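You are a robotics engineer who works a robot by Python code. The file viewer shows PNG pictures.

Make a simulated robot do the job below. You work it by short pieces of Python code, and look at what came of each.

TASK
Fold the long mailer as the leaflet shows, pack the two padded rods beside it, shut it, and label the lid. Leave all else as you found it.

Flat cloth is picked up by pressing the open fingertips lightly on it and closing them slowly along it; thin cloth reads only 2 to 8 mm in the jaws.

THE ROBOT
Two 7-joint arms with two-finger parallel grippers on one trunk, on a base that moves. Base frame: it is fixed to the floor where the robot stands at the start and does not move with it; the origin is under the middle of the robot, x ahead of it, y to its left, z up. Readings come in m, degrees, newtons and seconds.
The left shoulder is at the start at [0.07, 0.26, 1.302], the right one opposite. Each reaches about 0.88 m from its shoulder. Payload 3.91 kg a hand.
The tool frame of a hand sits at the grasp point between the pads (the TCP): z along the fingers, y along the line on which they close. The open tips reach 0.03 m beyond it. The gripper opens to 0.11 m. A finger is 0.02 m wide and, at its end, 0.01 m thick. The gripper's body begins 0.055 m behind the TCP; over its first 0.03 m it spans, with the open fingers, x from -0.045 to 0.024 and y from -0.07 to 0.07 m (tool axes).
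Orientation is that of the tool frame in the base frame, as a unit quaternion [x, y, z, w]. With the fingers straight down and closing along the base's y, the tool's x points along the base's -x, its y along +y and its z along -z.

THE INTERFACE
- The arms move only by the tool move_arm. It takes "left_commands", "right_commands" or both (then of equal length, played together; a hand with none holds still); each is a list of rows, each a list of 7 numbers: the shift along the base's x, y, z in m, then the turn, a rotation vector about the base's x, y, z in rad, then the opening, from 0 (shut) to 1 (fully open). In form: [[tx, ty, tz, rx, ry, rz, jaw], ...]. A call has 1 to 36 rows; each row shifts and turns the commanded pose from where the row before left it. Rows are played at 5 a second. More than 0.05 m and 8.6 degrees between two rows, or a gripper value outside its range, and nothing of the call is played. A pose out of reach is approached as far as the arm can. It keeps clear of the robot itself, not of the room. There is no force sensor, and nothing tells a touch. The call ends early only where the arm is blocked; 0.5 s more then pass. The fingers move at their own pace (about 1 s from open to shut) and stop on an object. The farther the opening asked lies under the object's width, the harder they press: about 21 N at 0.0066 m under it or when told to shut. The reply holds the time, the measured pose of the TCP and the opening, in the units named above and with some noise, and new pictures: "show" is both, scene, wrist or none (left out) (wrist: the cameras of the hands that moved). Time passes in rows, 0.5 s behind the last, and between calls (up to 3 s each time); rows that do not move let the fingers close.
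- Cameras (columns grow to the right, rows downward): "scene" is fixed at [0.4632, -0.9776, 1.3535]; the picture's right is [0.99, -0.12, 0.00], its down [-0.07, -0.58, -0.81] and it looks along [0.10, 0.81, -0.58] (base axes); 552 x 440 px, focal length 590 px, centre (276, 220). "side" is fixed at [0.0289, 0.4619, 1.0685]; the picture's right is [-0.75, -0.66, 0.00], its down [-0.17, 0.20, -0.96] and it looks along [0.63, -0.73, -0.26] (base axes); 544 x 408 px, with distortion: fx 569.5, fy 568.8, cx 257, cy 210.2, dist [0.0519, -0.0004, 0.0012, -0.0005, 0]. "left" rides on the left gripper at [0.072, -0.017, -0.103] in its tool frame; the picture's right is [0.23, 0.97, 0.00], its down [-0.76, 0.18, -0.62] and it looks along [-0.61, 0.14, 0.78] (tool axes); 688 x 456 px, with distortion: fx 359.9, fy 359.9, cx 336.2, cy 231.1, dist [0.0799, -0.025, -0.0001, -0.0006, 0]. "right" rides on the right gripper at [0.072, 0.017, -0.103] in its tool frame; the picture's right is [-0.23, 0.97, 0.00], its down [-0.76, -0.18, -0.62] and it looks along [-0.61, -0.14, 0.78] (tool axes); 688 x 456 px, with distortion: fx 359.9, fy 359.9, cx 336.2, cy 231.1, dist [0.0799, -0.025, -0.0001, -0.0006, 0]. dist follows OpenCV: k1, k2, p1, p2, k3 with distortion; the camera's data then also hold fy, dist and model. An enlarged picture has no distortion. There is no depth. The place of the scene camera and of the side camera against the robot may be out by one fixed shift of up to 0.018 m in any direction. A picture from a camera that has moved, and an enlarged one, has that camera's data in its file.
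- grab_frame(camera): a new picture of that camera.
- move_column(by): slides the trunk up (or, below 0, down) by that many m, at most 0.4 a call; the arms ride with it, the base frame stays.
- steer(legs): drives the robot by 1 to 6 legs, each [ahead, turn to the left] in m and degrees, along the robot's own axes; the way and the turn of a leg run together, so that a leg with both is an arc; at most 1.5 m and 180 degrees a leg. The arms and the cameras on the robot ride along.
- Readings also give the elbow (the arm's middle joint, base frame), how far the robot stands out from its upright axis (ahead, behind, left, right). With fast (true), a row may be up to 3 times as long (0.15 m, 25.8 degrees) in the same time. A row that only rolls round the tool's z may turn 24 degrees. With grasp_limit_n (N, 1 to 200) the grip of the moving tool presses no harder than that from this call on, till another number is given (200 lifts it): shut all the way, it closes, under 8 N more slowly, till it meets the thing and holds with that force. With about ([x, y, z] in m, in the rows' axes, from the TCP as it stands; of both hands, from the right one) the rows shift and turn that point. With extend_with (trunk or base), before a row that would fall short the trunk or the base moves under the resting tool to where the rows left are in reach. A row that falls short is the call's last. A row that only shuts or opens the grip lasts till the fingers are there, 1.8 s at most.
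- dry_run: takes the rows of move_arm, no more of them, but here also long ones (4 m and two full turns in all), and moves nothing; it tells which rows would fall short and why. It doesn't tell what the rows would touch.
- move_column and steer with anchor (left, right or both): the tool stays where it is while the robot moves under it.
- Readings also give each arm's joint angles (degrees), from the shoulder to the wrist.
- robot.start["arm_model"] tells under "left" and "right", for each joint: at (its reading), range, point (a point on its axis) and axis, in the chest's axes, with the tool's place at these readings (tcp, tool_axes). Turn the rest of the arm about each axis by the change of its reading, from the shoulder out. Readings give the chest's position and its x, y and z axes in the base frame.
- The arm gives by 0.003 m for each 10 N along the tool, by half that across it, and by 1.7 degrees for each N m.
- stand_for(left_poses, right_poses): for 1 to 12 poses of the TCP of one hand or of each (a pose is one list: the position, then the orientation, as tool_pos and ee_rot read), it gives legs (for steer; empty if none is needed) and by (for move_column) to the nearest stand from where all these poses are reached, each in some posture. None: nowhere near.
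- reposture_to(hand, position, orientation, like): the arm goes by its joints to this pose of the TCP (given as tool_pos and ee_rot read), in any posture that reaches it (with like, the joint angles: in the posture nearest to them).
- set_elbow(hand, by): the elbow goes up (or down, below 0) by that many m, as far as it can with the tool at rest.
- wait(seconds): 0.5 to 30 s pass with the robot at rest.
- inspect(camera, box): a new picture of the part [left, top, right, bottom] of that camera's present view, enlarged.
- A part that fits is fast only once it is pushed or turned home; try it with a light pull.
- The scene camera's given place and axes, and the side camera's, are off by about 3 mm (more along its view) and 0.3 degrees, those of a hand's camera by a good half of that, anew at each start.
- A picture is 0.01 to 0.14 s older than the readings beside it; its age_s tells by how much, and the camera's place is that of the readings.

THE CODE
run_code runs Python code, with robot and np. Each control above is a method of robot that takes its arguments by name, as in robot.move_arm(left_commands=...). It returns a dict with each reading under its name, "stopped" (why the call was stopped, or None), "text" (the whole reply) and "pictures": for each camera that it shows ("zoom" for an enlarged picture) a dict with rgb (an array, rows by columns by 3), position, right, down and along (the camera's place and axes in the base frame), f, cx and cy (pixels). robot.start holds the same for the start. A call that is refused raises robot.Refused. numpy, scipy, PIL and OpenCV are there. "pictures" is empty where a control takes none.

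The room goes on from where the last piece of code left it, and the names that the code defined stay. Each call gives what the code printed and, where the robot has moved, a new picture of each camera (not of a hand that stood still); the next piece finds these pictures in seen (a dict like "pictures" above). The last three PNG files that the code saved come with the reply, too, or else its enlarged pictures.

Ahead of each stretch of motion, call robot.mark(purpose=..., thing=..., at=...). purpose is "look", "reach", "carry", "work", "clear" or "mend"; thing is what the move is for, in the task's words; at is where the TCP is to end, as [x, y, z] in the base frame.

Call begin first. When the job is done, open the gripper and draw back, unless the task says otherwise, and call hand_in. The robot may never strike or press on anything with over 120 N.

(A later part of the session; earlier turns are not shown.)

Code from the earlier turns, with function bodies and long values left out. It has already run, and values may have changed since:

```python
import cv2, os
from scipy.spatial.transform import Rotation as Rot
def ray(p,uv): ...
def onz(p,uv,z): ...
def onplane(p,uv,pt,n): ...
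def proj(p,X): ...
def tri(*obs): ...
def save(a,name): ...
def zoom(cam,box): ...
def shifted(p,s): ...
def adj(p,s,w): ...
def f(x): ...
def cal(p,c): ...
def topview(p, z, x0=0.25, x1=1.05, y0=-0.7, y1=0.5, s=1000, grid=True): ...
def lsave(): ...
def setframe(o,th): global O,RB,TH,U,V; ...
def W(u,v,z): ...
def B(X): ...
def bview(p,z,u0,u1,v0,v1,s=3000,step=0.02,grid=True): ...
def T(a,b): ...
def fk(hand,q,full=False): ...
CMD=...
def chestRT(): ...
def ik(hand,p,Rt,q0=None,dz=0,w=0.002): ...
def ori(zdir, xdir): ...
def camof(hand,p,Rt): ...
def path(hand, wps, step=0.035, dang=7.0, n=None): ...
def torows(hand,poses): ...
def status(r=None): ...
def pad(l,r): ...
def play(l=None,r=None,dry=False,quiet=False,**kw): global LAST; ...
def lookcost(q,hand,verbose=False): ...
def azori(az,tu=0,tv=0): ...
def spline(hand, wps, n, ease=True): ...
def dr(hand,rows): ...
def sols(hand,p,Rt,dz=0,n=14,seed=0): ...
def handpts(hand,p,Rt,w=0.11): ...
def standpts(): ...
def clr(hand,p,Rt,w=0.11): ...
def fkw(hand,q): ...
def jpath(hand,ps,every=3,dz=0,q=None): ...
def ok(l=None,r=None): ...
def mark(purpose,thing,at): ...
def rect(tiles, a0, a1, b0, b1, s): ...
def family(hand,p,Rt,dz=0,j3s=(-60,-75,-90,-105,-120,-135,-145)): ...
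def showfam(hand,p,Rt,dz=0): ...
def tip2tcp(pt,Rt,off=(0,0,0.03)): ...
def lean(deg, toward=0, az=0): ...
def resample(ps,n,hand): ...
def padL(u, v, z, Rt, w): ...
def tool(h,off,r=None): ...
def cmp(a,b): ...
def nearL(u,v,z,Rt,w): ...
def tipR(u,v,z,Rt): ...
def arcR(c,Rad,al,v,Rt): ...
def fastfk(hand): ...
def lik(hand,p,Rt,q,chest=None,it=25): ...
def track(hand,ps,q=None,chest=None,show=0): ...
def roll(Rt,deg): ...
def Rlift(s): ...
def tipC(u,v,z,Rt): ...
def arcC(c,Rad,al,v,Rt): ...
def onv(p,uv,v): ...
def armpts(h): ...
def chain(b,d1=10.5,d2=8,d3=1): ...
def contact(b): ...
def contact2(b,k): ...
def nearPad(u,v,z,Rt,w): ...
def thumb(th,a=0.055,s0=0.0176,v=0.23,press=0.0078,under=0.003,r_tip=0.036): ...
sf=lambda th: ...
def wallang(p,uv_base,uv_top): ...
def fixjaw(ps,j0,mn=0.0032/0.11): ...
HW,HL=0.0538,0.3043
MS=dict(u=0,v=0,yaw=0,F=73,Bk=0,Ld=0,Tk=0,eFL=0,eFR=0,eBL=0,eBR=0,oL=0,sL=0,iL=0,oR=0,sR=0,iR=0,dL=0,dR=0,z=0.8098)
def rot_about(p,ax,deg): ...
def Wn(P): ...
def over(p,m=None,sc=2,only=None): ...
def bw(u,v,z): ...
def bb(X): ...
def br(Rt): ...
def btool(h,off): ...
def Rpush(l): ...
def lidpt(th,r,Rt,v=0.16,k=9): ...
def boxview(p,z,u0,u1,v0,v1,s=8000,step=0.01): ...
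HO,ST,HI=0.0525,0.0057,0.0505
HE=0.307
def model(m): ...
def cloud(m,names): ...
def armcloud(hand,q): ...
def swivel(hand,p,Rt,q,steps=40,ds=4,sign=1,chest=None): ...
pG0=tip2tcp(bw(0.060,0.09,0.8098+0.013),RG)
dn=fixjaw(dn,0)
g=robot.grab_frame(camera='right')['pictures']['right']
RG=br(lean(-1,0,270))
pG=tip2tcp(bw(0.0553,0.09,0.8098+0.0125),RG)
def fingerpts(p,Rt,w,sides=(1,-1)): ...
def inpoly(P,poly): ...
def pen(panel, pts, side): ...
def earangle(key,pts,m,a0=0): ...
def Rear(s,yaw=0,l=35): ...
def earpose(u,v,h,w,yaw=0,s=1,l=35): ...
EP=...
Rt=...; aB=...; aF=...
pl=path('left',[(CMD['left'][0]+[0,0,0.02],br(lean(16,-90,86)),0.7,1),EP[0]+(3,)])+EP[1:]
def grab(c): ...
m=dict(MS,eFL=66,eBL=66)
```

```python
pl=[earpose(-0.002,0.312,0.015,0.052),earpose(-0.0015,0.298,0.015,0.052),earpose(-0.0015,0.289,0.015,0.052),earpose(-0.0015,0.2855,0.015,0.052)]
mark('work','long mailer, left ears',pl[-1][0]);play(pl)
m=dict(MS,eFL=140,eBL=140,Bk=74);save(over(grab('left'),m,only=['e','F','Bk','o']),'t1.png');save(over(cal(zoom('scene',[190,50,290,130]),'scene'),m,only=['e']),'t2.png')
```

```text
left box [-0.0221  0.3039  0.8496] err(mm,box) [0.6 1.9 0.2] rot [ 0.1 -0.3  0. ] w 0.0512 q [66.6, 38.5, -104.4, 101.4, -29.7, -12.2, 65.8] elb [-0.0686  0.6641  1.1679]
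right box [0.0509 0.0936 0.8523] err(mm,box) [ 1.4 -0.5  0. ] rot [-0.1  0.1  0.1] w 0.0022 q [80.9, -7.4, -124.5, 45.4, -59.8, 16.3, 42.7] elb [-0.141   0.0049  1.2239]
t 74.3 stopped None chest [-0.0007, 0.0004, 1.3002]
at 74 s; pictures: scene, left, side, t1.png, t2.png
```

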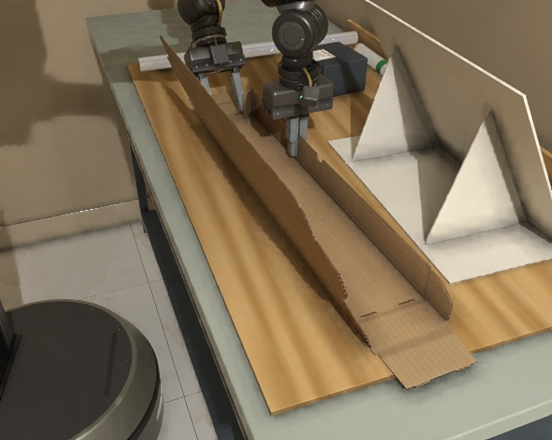

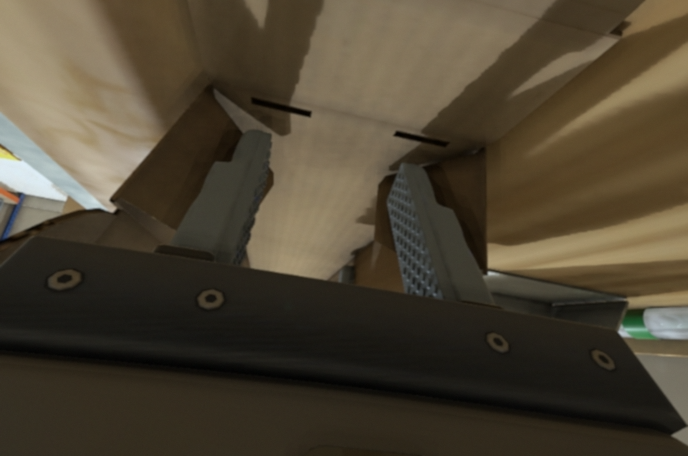

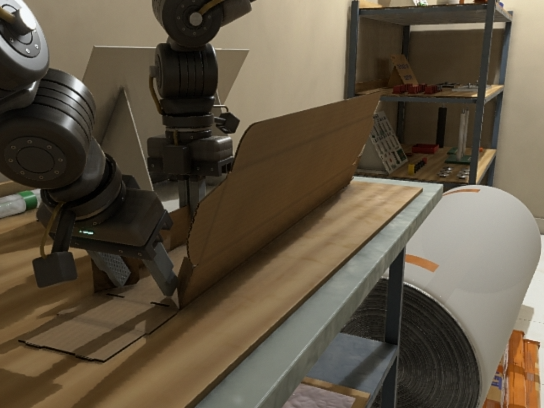

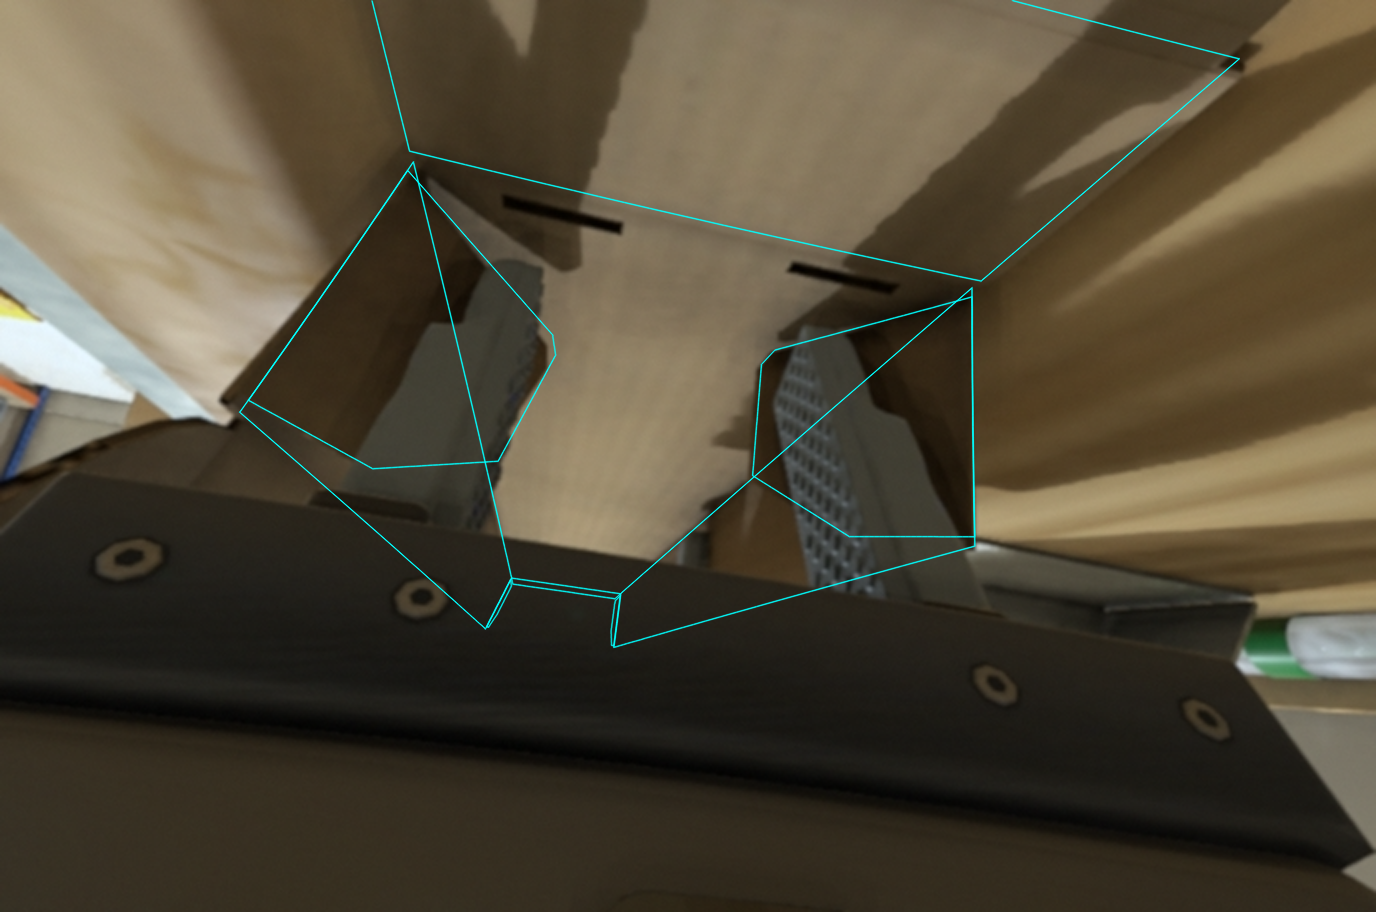

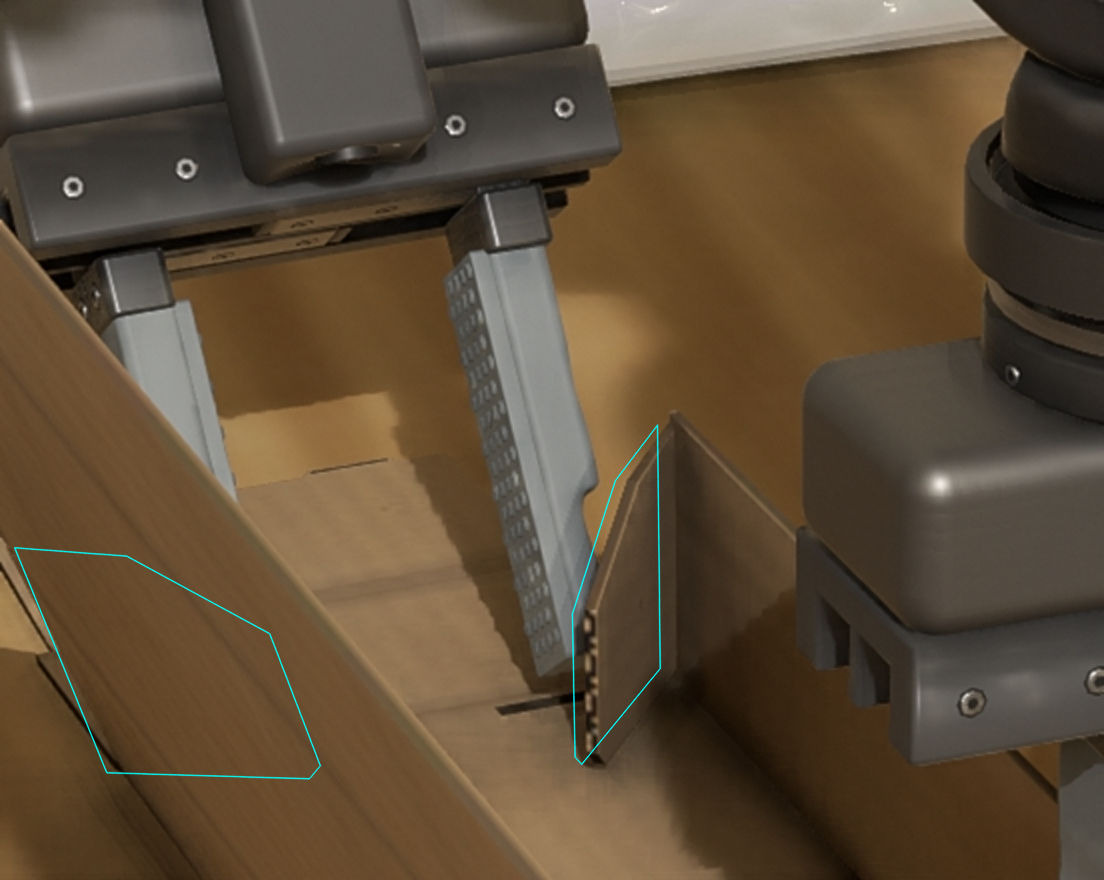

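```python
def Rroll(l,s=1): return br(lean(l,-90*s,0))
def endpose(x,z,l,w,u,s=1,ref='c'):
    # ref: 'c' tip centre, 'i' inner pad tip, 'o' outer pad tip ; x outboard of the end hinge, z over the hinge plane
    Rt=Rroll(l,s);a=np.radians(l);e=np.array([np.cos(a),-np.sin(a)])
    c=np.array([x,z])+{'c':0,'i':1,'o':-1}[ref]*e*w/2
    return (tip2tcp(bw(u,s*(HE+c[0]),0.8098+c[1]),Rt),Rt,w/0.11)
def rollpose(g,tau,r,l,w,u,s=1,under=0.0,lift=0):
    d=lambda a:np.array([np.cos(np.radians(a)),np.sin(np.radians(a))])
    t1=min(tau/2,90-lift) if tau<=180 else 90
    C=HO*d(g)+ST*d(g+t1)+r*d(g+tau);n=d(g+tau-90);C=C+n*0.0013
    a=np.radians(l);e=np.array([np.cos(a),-np.sin(a)]);up=np.array([np.sin(a),np.cos(a)])
    sh=np.array([0*e,-0.006*e,-0.0098*e+0.004*up]);k=np.argmin(sh@n);I=C-sh[k]
    if w is None: w=(0.0016-I[0])/e[0]
    p,Rt,j=endpose(I[0],I[1],l,w,u,s,'i')
    return (p,Rt,max(0,w-under)/0.11),I,I+e*w,w
ROLL=[(22,4,0.028,47,0,0.028),(38,8,0.030,46,0,0.024),(54,10,0.032,44,0,0.018),(70,10,0.034,42,0.012,0.012),(83,12,0.036,40,0.028,0.006),(90,24,0.038,37,0.042,0.002),(91,46,0.038,34,0.048,0),(91,68,0.038,30,0.048,0),(91,90,0.038,26,0.0515,0),(90,110,0.038,20,None,0),(90,128,0.038,14,None,0),(90,145,0.038,8,None,0),(90,160,0.038,3,None,0),(90,172,0.038,0,None,0),(90,180,0.038,0,None,0)]
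for a in ROLL:
    ps,I,Q_,w=rollpose(*a);print(a,np.round(I,4),np.round(Q_,4),round(w,4))
def between(a,b,t): 
    from scipy.spatial.transform import Slerp
    return Slerp([0,1],Rot.concatenate([a,b]))(t)
e0=endpose(0.128,0.011,47,0,0.028)
back=spline('left',[earpose(-0.0015,0.335,0.018,0.052),(tip2tcp(bw(0.01,0.40,0.8098+0.035),between(Rear(1),e0[1],0.45)),between(Rear(1),e0[1],0.45),0.2),e0],14)
back=fixjaw(back,CMD['left'][2]);back[-1]=(back[-1][0],back[-1][1],0)
sc_=[endpose(0.11,0.010,47,0,0.028),endpose(0.097,0.013,47,0,0.028)]+[rollpose(*a)[0] for a in ROLL]
ok(back+sc_);track('left',back+sc_,show=4)
print([round(min(B(x)[2] for x in handpts('left',p,R,j*0.11)),3) for p,R,j in back+sc_[:3]])
```

```text
(22, 4, 0.028, 47, 0, 0.028) [0.0834 0.0232] [0.0834 0.0232] 0
(38, 8, 0.03, 46, 0, 0.024) [0.0713 0.047 ] [0.0713 0.047 ] 0
(54, 10, 0.032, 44, 0, 0.018) [0.0533 0.0659] [0.0533 0.0659] 0
(70, 10, 0.034, 42, 0.012, 0.012) [0.0312 0.0786] [0.0401 0.0705] 0.012
(83, 12, 0.036, 40, 0.028, 0.006) [0.0093 0.0899] [0.0307 0.0719] 0.028
(90, 24, 0.038, 37, 0.042, 0.002) [-0.0107  0.0897] [0.0229 0.0644] 0.042
(91, 46, 0.038, 34, 0.048, 0) [-0.0252  0.0812] [0.0146 0.0544] 0.048
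(91, 68, 0.038, 30, 0.048, 0) [-0.0392  0.072 ] [0.0024 0.048 ] 0.048
(91, 90, 0.038, 26, 0.0515, 0) [-0.043   0.0571] [0.0033 0.0345] 0.0515
(90, 110, 0.038, 20, None, 0) [-0.0408  0.044 ] [0.0016 0.0286] 0.0451
(90, 128, 0.038, 14, None, 0) [-0.0359  0.0326] [0.0016 0.0233] 0.0386
(90, 145, 0.038, 8, None, 0) [-0.0283  0.0238] [0.0016 0.0196] 0.0302
(90, 160, 0.038, 3, None, 0) [-0.0198  0.0182] [0.0016 0.0171] 0.0215
(90, 172, 0.038, 0, None, 0) [-0.0123  0.0154] [0.0016 0.0154] 0.0139
(90, 180, 0.038, 0, None, 0) [-0.007   0.0145] [0.0016 0.0145] 0.0086
31 rows: every row is in reach
1 [  66.   44. -105.  104.  -29.  -10.   63.] 0.0 elb [-0.09  0.7   1.18] stand 0.277
5 [  68.   54. -109.  107.  -22.   -6.   32.] 0.0 elb [-0.11  0.75  1.2 ] stand 0.315
9 [  68.   58. -112.  105.  -16.    1.   -1.] 0.0 elb [-0.13  0.78  1.21] stand 0.349
13 [  67.   58. -116.   98.  -10.   12.  -32.] 0.0 elb [-0.13  0.78  1.2 ] stand 0.372
17 [  68.   54. -116.   98.  -10.    9.  -36.] 0.0 elb [-0.11  0.75  1.2 ] stand 0.334
21 [  78.   48. -114.  111.  -22.   -6.  -22.] 0.0 elb [-0.08  0.72  1.23] stand 0.264
25 [  81.   32. -116.  105.  -35.  -13.   -9.] 0.0 elb [-0.04  0.62  1.23] stand 0.233
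29 [  84.   15. -120.   94.  -56.   -8.    5.] 0.0 elb [-0.02  0.51  1.25] stand 0.212
31 [  84.   14. -121.   93.  -58.   -7.    6.] 0.0 elb [-0.02  0.5   1.25] stand 0.206
[np.float64(0.821), np.float64(0.822), np.float64(0.823), np.float64(0.825), np.float64(0.827), np.float64(0.829), np.float64(0.83), np.float64(0.829), np.float64(0.827), np.float64(0.827), np.float64(0.823), np.float64(0.821), np.float64(0.816), np.float64(0.812), np.float64(0.811), np.float64(0.814), np.float64(0.824)]
at 74 s; pictures: scene, side
```

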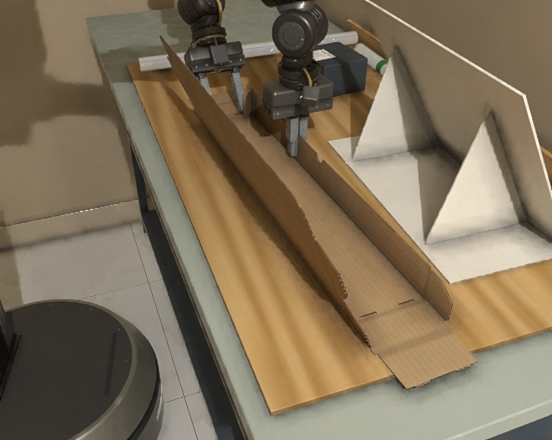

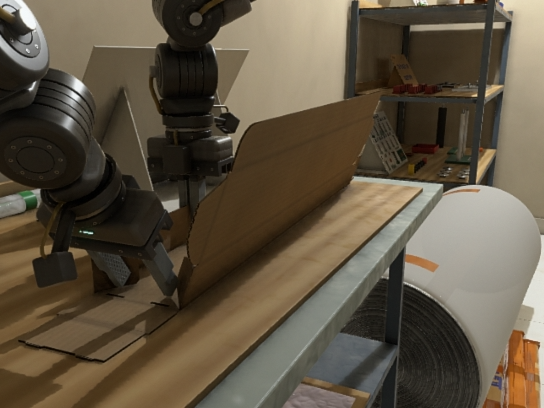

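```python
e0=endpose(0.130,0.0125,47,0,0.028)
back=spline('left',[earpose(-0.0015,0.335,0.018,0.052),(tip2tcp(bw(0.01,0.405,0.8098+0.035),between(Rear(1),e0[1],0.45)),between(Rear(1),e0[1],0.45),0.2),e0],14)
back=fixjaw(back,CMD['left'][2]);back[-1]=(back[-1][0],back[-1][1],0)
PG=CMD['right'][0].copy()
pr=[tuple(CMD['right'])]*12+path('right',[(PG+[0,0,0.036],None,0,3)])
if ok(back,pr):
    mark('reach','long mailer, left end wall',e0[0]);play(back,pr)
    z=zoom('side',[0,230,220,395]);z=zoom('scene',[170,60,290,156])
```

```text
15 rows: every row is in reach
left box [-0.0057  0.459   0.8438] err(mm,box) [-0.8 -1.1  1. ] rot [-0.1 -0.1  0. ] w 0.0001 q [66.4, 57.9, -115.7, 95.7, -9.0, 14.3, -39.6] elb [-0.1345  0.7736  1.2023]
right box [0.0495 0.0949 0.8871] err(mm,box) [ 0.   0.7 -1.2] rot [0.1 0.1 0.2] w 0.0022 q [85.4, -5.0, -123.0, 53.4, -61.0, 15.6, 46.4] elb [-0.1371 -0.0114  1.2555]
t 78.4 stopped None chest [0.0001, 0.0003, 1.302]
at 78 s; pictures: scene, right, left, side, 209_zoom.png, 210_zoom.png
```

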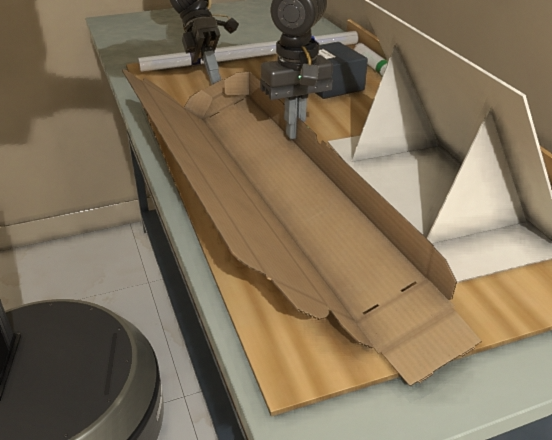

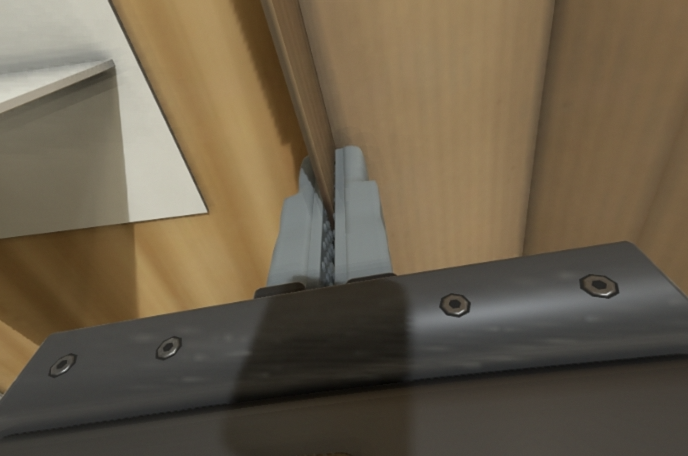

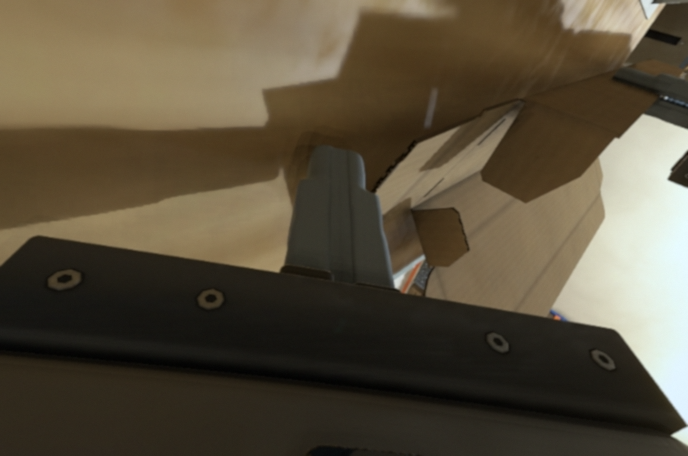

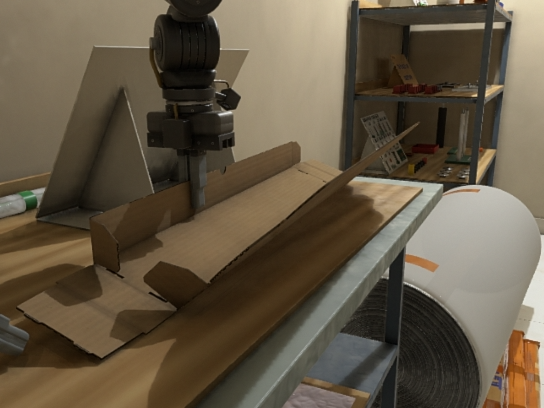

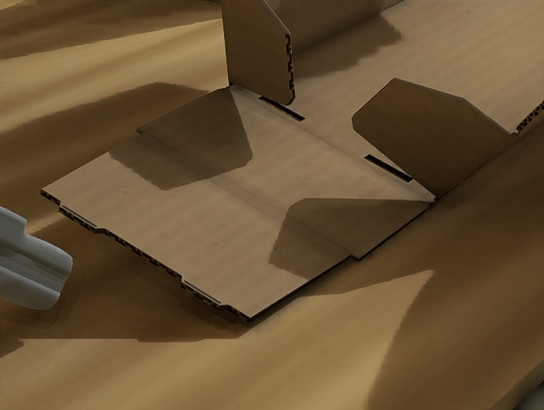

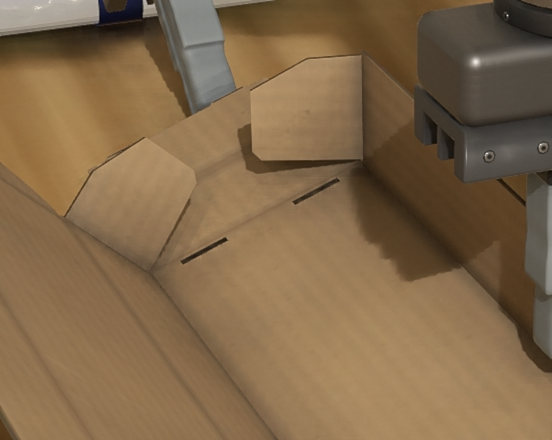

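```python
sd=grab('side');s_=grab('scene')
def rolled(m,ro):  # box rolled about its front crease, back edge on the board
    m=dict(m);a=np.radians(ro);m['roll']=-ro;m['z']=0.8098+HW*np.sin(a);m['u']=m['u']+HW*(1-np.cos(a));m['F']=89-ro;return m
m=rolled(dict(MS,eFL=72,eBL=72,Bk=62),18.7)
zz=cal(zoom('side',[0,180,260,375]),'side');save(over(zz,m),'t1.png');save(over(s_,m),'t2.png')
print(btool('left',[0,0.009,0.03]),[np.round(bb(x),4) for x in Wn(model(m)['iL'])[2:7]])
```

```text
[0.0272 0.4298 0.83  ] [array([0.0478, 0.4155, 0.8423]), array([0.0388, 0.4155, 0.8392]), array([0.0369, 0.4179, 0.8386]), array([0.0218, 0.4179, 0.8335]), array([0.0199, 0.4155, 0.8328])]
at 78 s; pictures: t1.png, t2.png
```

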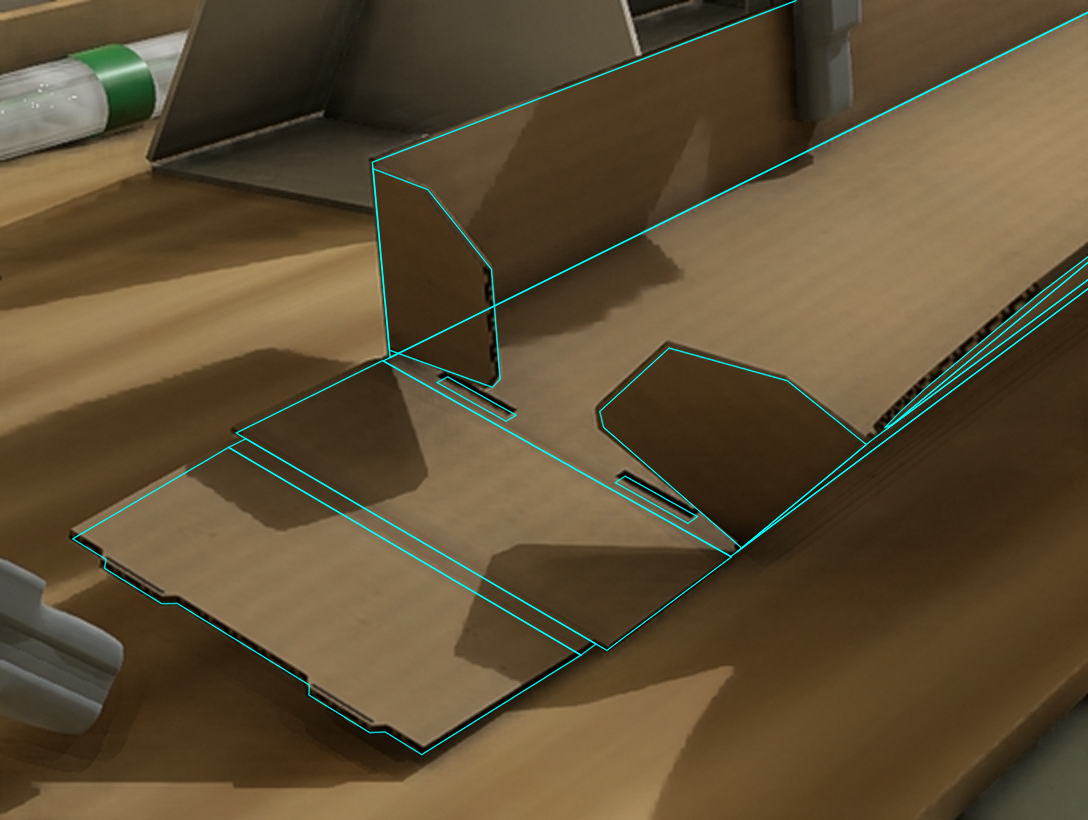

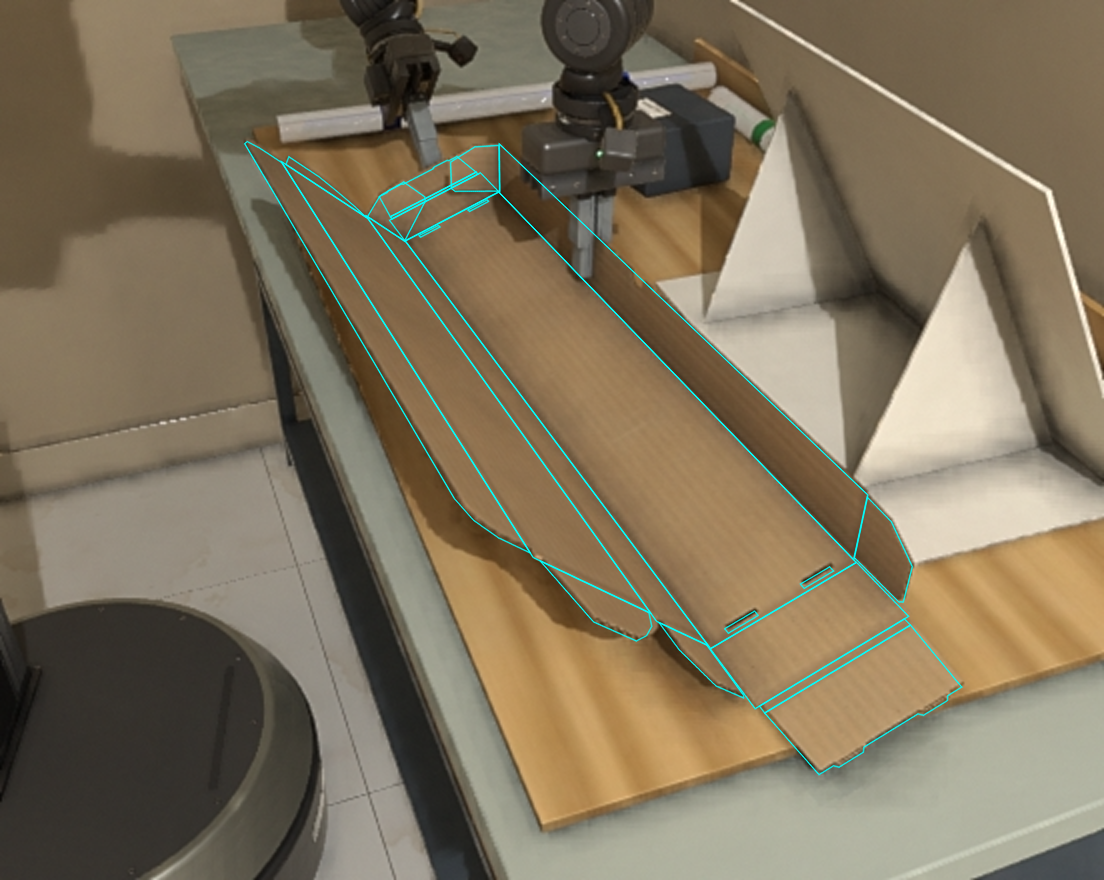

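```python
MS.update(eFL=72,eBL=72)
sc_=[endpose(0.117,0.0105,47,0,0.036),endpose(0.104,0.0105,47,0,0.036),endpose(0.095,0.014,47,0,0.033),endpose(0.09,0.019,47,0,0.03)]+[rollpose(*a)[0] for a in ROLL[:6]]
pr=[tuple(CMD['right'])]*3+path('right',[(PG,None,0,3)])
if ok(sc_,pr):
    mark('work','long mailer, left end wall',sc_[-1][0]);play(sc_,pr)
    m=dict(MS,oL=90,sL=12,iL=12,eFL=90,eBL=90)
    save(over(cal(zoom('side',[30,160,250,325]),'side'),m,only=['o','s','i','Bk','e']),'t1.png');save(over(cal(zoom('scene',[190,45,290,125]),'scene'),m,only=['o','s','i','e']),'t2.png')
```

```text
10 rows: every row is in reach
left box [-0.0217  0.3309  0.9128] err(mm,box) [-0.4  0.2  2. ] rot [ 0.1 -0.1 -0. ] w 0.0424 q [78.8, 44.2, -114.0, 110.4, -25.4, -9.0, -18.6] elb [-0.065   0.6947  1.2347]
right box [0.0486 0.093  0.8525] err(mm,box) [-0.9 -1.2  0.2] rot [-0.1  0.2  0.7] w 0.0023 q [81.0, -7.3, -125.6, 46.7, -58.8, 16.6, 43.5] elb [-0.1418  0.0005  1.2276]
t 81.5 stopped None chest [-0.0007, 0.0007, 1.3025]
at 82 s; pictures: scene, right, left, side, t1.png, t2.png
```

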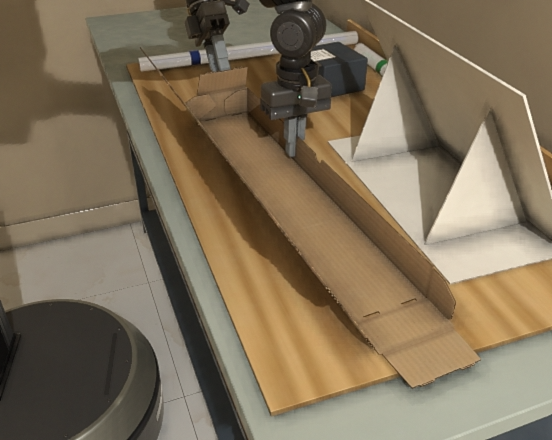

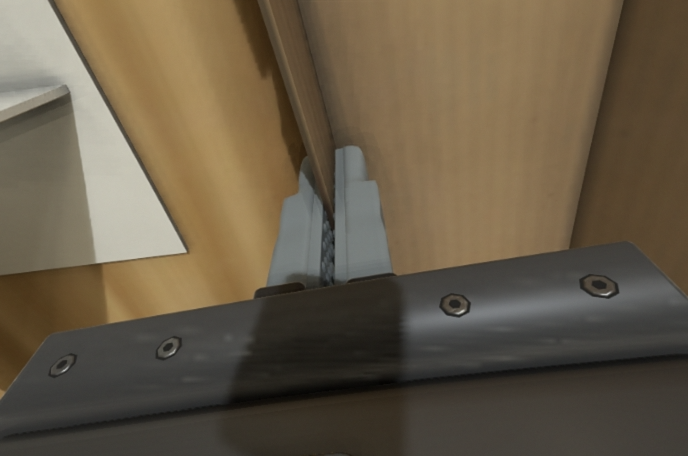

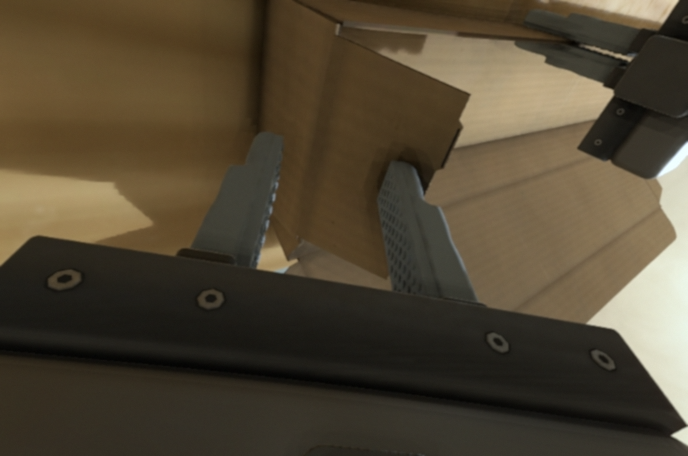

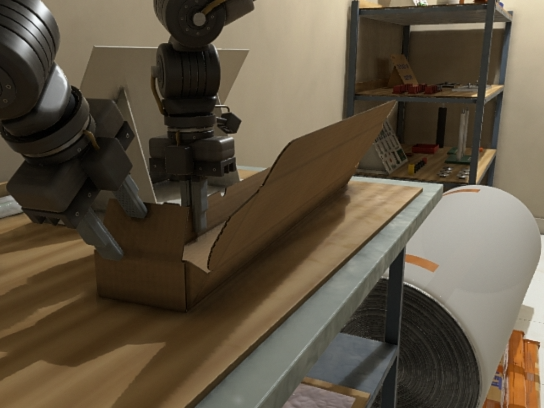

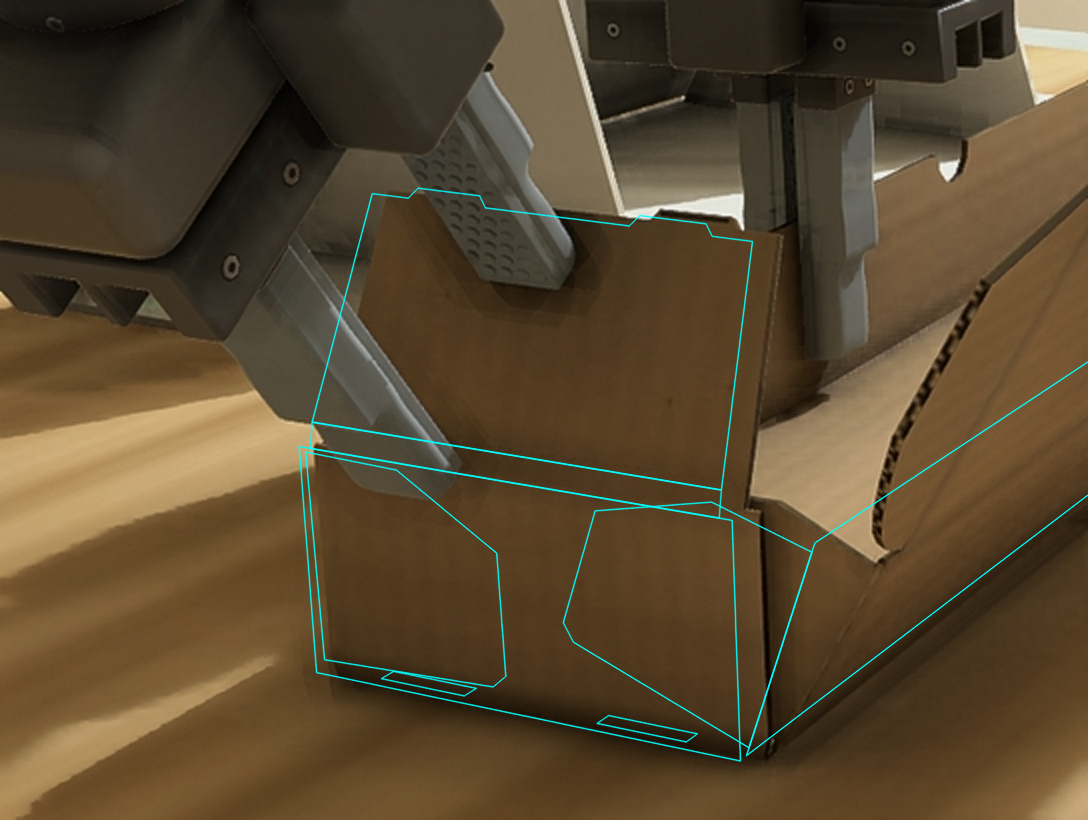

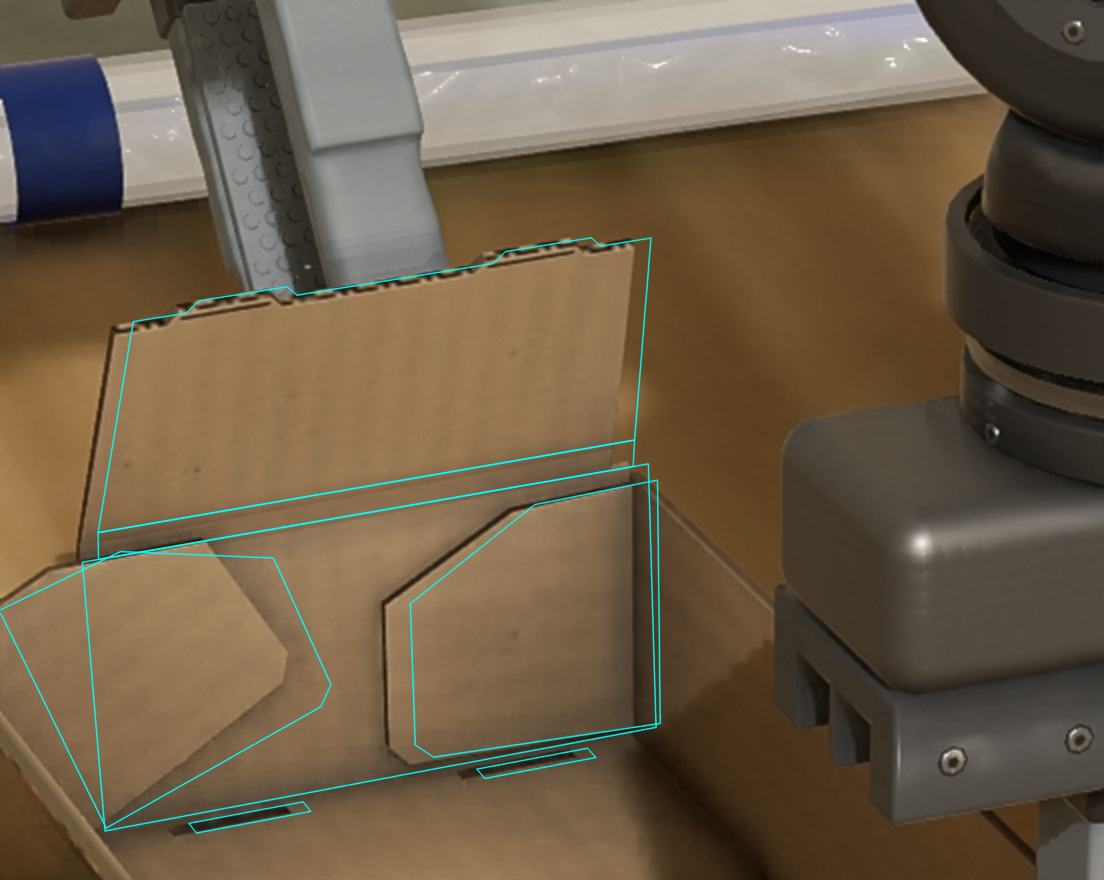

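```python
MS.update(u=0.0017,yaw=5.2,v=-0.001,Bk=56)
sc_=[rollpose(*a[:5],0.006)[0] for a in ROLL[6:12]]
sc_=fixjaw(sc_,CMD['left'][2])
if ok(sc_):
    mark('work','long mailer, left end wall',sc_[-1][0]);play(sc_)
    m=dict(MS,oL=90,sL=55,iL=90,eFL=90,eBL=90)
    save(over(cal(zoom('side',[60,190,240,325]),'side'),m,only=['o','s','i','Bk','eB']),'t1.png');save(over(cal(zoom('scene',[180,55,280,135]),'scene'),m,only=['o','s','i','eB']),'t2.png')
```

```text
6 rows: every row is in reach
left box [-0.0183  0.2948  0.8682] err(mm,box) [ 1.1 -1.4  7. ] rot [-0.7 -0.4  0. ] w 0.0339 q [84.0, 19.2, -118.5, 97.4, -51.6, -10.3, 3.7] elb [-0.0245  0.5369  1.2467]
right box [0.0485 0.093  0.8525] err(mm,box) [-1.  -1.2  0.2] rot [-0.2 -0.   0.5] w 0.0022 q [81.1, -7.2, -125.5, 47.0, -58.7, 16.1, 43.7] elb [-0.1397  0.0021  1.2267]
t 83.4 stopped None chest [-0.0012, -0.0014, 1.3021]
at 83 s; pictures: scene, left, side, t1.png, t2.png
```

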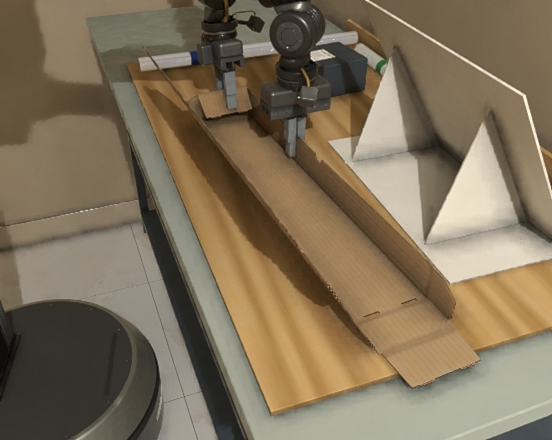

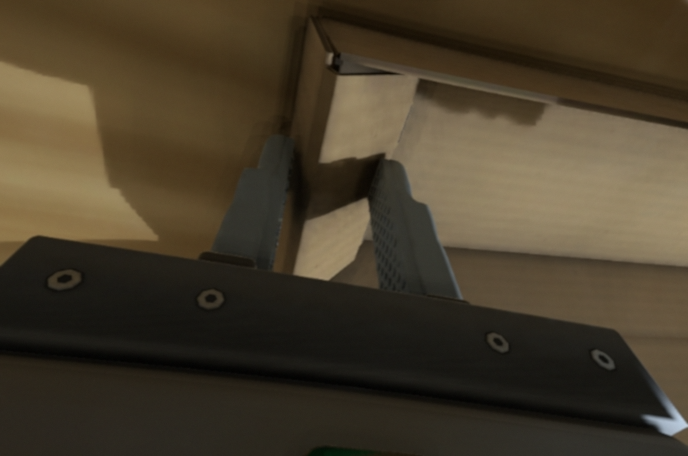

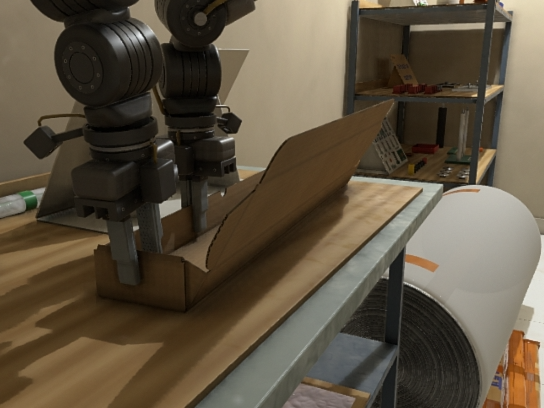

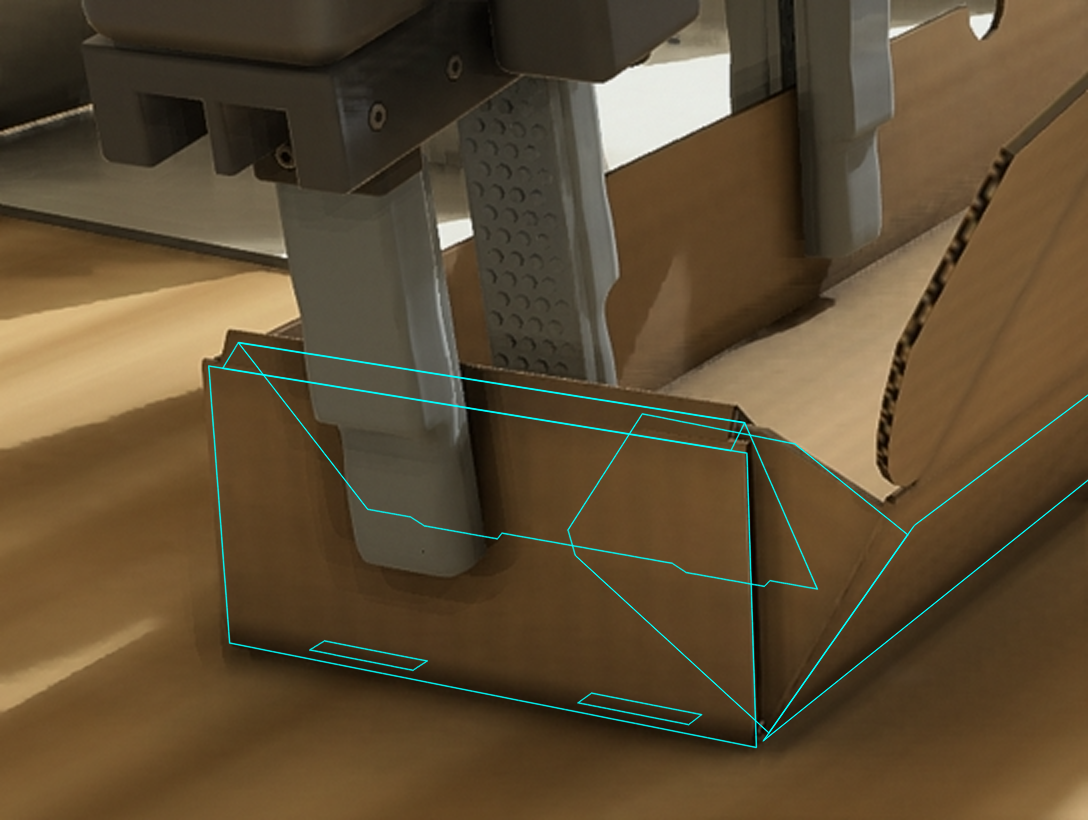

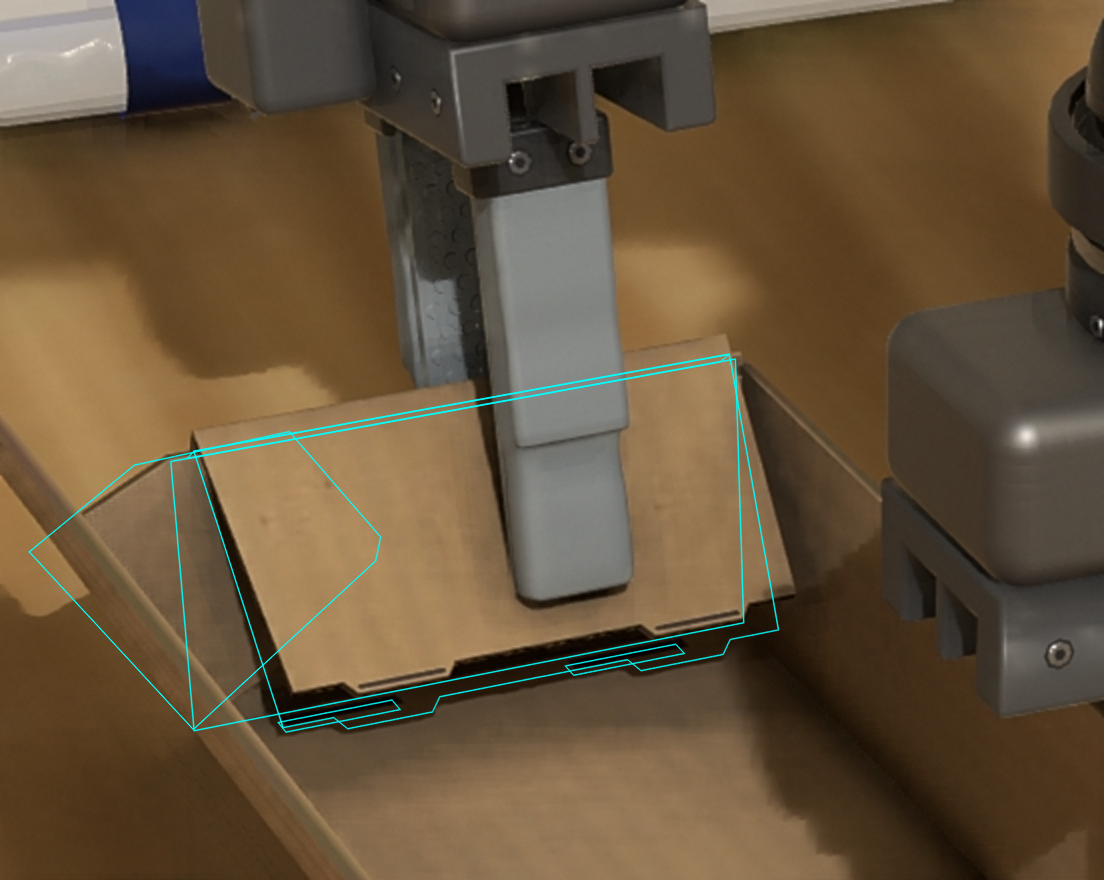

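```python
print(btool('left',[0,0.017,0.03]),btool('left',[0,-0.017,0.03]))
def Rcor(psi,l,s=1): return br(Rot.from_rotvec([0,0,-s*np.radians(psi)])*lean(l,-90*s,0))
def corner(psi,l,w,sig,uc=None,t0=0.001,gap=0.0003,h2=(-0.003,0.057),z=None,s=1,under=0):
    a=np.radians(psi);e=np.array([np.sin(a),np.cos(a)]);t=np.array([np.cos(a),-np.sin(a)]);la=np.radians(l)
    C=np.array([uc,0.0013+gap+0.01*np.sin(a)]) if uc is not None else np.array([0.054,0.0013])+gap*e+t0*t
    I=C-e*w*np.cos(la);E1=I-0.01*t;sg=np.radians(sig)
    zi=h2[1]+(E1[1]-h2[0])*np.tan(sg)+0.0013/np.cos(sg) if z is None else z
    c=(C+I)/2;zc=zi-w*np.sin(la)/2;Rt=Rcor(psi,l,s)
    return (tip2tcp(bw(c[0],s*(HE+c[1]),0.8098+zc),Rt),Rt,(w-under)/0.11),dict(I=np.round(I,4),E1=np.round(E1,4),E2=np.round(I+0.01*t,4),zi=round(zi,4),zo=round(zi-w*np.sin(la),4))
CP=[corner(2,11,0.038,32,uc=0.010),corner(7,14,0.042,27,uc=0.026),corner(14,16,0.046,25,uc=0.043),corner(22,17,0.05,25,t0=-0.006),corner(30,18,0.054,25,t0=-0.003),corner(38,18,0.058,25,t0=-0.001),corner(45,18,0.062,25,t0=0.001)]
for c in CP: print(c[1])
pl=[c[0] for c in CP];ok(pl);track('left',pl,show=2)
for Bk_,v in((58,0.12),(70,0.12),(90,0.12),(58,0.05),(90,0.05)):
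    a=np.radians(Bk_);top=np.array([-HW-0.2025*np.cos(a),0.8098+0.2025*np.sin(a)])
    for l in(0,15,30):
        Rt=br(lean(l,0,270));f=family('right',bw(top[0]+0.005,v,top[1]+0.005),Rt,j3s=(-100,-120,-140))
        print(Bk_,v,l,[(np.round(q).astype(int).tolist(),round(m_)) for q,c_,m_,e in f if c_<1e-6 and m_>-6])
```

```text
[0.0071 0.275  0.8411] [0.0071 0.3086 0.836 ]
{'I': array([ 0.0087, -0.0353]), 'E1': array([-0.0013, -0.035 ]), 'E2': array([ 0.0187, -0.0357]), 'zi': np.float64(0.0385), 'zo': np.float64(0.0313)}
{'I': array([ 0.021 , -0.0376]), 'E1': array([ 0.0111, -0.0364]), 'E2': array([ 0.031 , -0.0388]), 'zi': np.float64(0.0414), 'zo': np.float64(0.0313)}
{'I': array([ 0.0323, -0.0389]), 'E1': array([ 0.0226, -0.0365]), 'E2': array([ 0.042 , -0.0413]), 'zi': np.float64(0.0428), 'zo': np.float64(0.0301)}
{'I': array([ 0.0306, -0.0405]), 'E1': array([ 0.0214, -0.0368]), 'E2': array([ 0.0399, -0.0443]), 'zi': np.float64(0.0427), 'zo': np.float64(0.0281)}
{'I': array([ 0.0259, -0.0414]), 'E1': array([ 0.0172, -0.0364]), 'E2': array([ 0.0345, -0.0464]), 'zi': np.float64(0.0429), 'zo': np.float64(0.0262)}
{'I': array([ 0.0194, -0.0413]), 'E1': array([ 0.0116, -0.0352]), 'E2': array([ 0.0273, -0.0475]), 'zi': np.float64(0.0434), 'zo': np.float64(0.0255)}
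{'I': array([ 0.0132, -0.0409]), 'E1': array([ 0.0062, -0.0338]), 'E2': array([ 0.0203, -0.048 ]), 'zi': np.float64(0.0441), 'zo': np.float64(0.0249)}
7 rows: every row is in reach
1 [  84.   21. -118.   98.  -50.   -9.    0.] 0.0 elb [-0.02  0.55  1.25] stand 0.208
3 [  85.   24. -119.   92.  -44.   -1.  -19.] 0.0 elb [-0.02  0.56  1.26] stand 0.197
5 [  86.   22. -122.   87.  -42.    8.  -36.] 0.0 elb [-0.02  0.55  1.26] stand 0.183
7 [  87.   18. -126.   83.  -42.   15.  -49.] 0.0 elb [-0.02  0.53  1.27] stand 0.155
58 0.12 0 [([89, 13, -100, 122, -82, -6, 91], 2), ([103, 8, -120, 123, -59, -3, 92], 21), ([116, -3, -140, 124, -34, -1, 95], 7)]
58 0.12 15 [([86, 12, -100, 133, -88, -24, 103], -4), ([101, 7, -120, 133, -64, -24, 103], 11), ([115, -5, -140, 133, -38, -25, 103], 7)]
58 0.12 30 [([95, 1, -120, 140, -84, -45, 126], 0), ([110, -11, -140, 139, -53, -48, 122], 5)]
70 0.12 0 [([92, 12, -100, 114, -80, -2, 84], 4), ([106, 7, -120, 116, -58, 3, 87], 26), ([118, -3, -140, 117, -33, 6, 92], 7)]
70 0.12 15 [([91, 13, -100, 126, -83, -20, 94], 1), ([105, 8, -120, 126, -60, -18, 96], 18), ([119, -3, -140, 127, -35, -17, 98], 7)]
70 0.12 30 [([101, 5, -120, 134, -71, -40, 110], 10), ([115, -7, -140, 134, -43, -40, 109], 7)]
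90 0.12 0 [([94, 9, -100, 97, -80, 3, 70], 4), ([106, 5, -120, 100, -59, 11, 76], 25), ([117, -4, -140, 102, -35, 17, 85], 7)]
90 0.12 15 [([93, 12, -100, 110, -77, -15, 79], 7), ([107, 7, -120, 112, -57, -9, 84], 27), ([119, -3, -140, 113, -33, -5, 90], 7)]
90 0.12 30 [([90, 13, -100, 120, -80, -35, 88], 4), ([104, 8, -120, 121, -59, -31, 91], 23), ([117, -3, -140, 122, -36, -29, 95], 7)]
58 0.05 0 [([89, 25, -100, 123, -82, -7, 80], 2), ([102, 20, -120, 124, -62, -4, 82], 20), ([114, 11, -140, 125, -40, -2, 84], 7)]
58 0.05 15 [([87, 26, -100, 134, -84, -25, 90], 0), ([100, 21, -120, 134, -64, -25, 89], 10), ([112, 12, -140, 134, -41, -26, 89], 7)]
58 0.05 30 [([95, 20, -120, 141, -75, -48, 103], 3), ([107, 11, -140, 140, -49, -51, 98], 4)]
90 0.05 0 [([94, 18, -100, 98, -81, 2, 62], 3), ([105, 14, -120, 101, -62, 10, 67], 22), ([116, 6, -140, 103, -40, 16, 75], 7)]
90 0.05 15 [([93, 22, -100, 111, -76, -15, 70], 8), ([105, 18, -120, 113, -57, -10, 74], 27), ([117, 9, -140, 114, -37, -6, 79], 7)]
90 0.05 30 [([90, 26, -100, 121, -74, -34, 74], 10), ([103, 21, -120, 122, -56, -32, 77], 22), ([114, 11, -140, 123, -36, -30, 81], 7)]
at 83 s; pictures: scene, side
```

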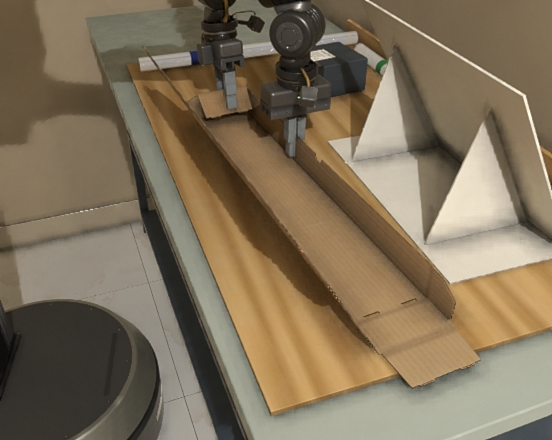

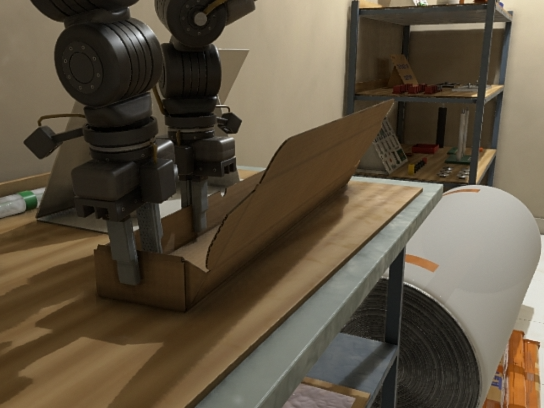

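```python
mark('mend','long mailer, left end wall',pl[-1][0]);play(pl)
m=dict(MS,oL=90,sL=30,iL=85,eFL=90,eBL=90,Bk=60)
save(over(grab('left'),m,only=['o','s','i','F']),'t1.png');save(over(cal(zoom('scene',[180,55,280,135]),'scene'),m,only=['o','s','i','eB']),'t2.png');save(over(cal(zoom('side',[40,170,260,335]),'side'),m,only=['o','s','i','Bk','d']),'t3.png')
```

```text
left box [0.0181 0.2967 0.8742] err(mm,box) [2.5 1.7 1.4] rot [0.4 0.2 0. ] w 0.0629 q [86.9, 18.6, -124.4, 83.1, -43.2, 15.0, -49.7] elb [-0.0189  0.5315  1.2661]
right box [0.0485 0.0935 0.8524] err(mm,box) [-1.  -0.7  0.1] rot [-0.1  0.1 -0.1] w 0.0022 q [81.1, -7.1, -125.3, 47.0, -58.9, 16.2, 44.1] elb [-0.1397  0.0021  1.2267]
t 85.2 stopped None chest [0.001, -0.0005, 1.3025]
at 85 s; pictures: scene, left, side, t1.png, t2.png, t3.png
```

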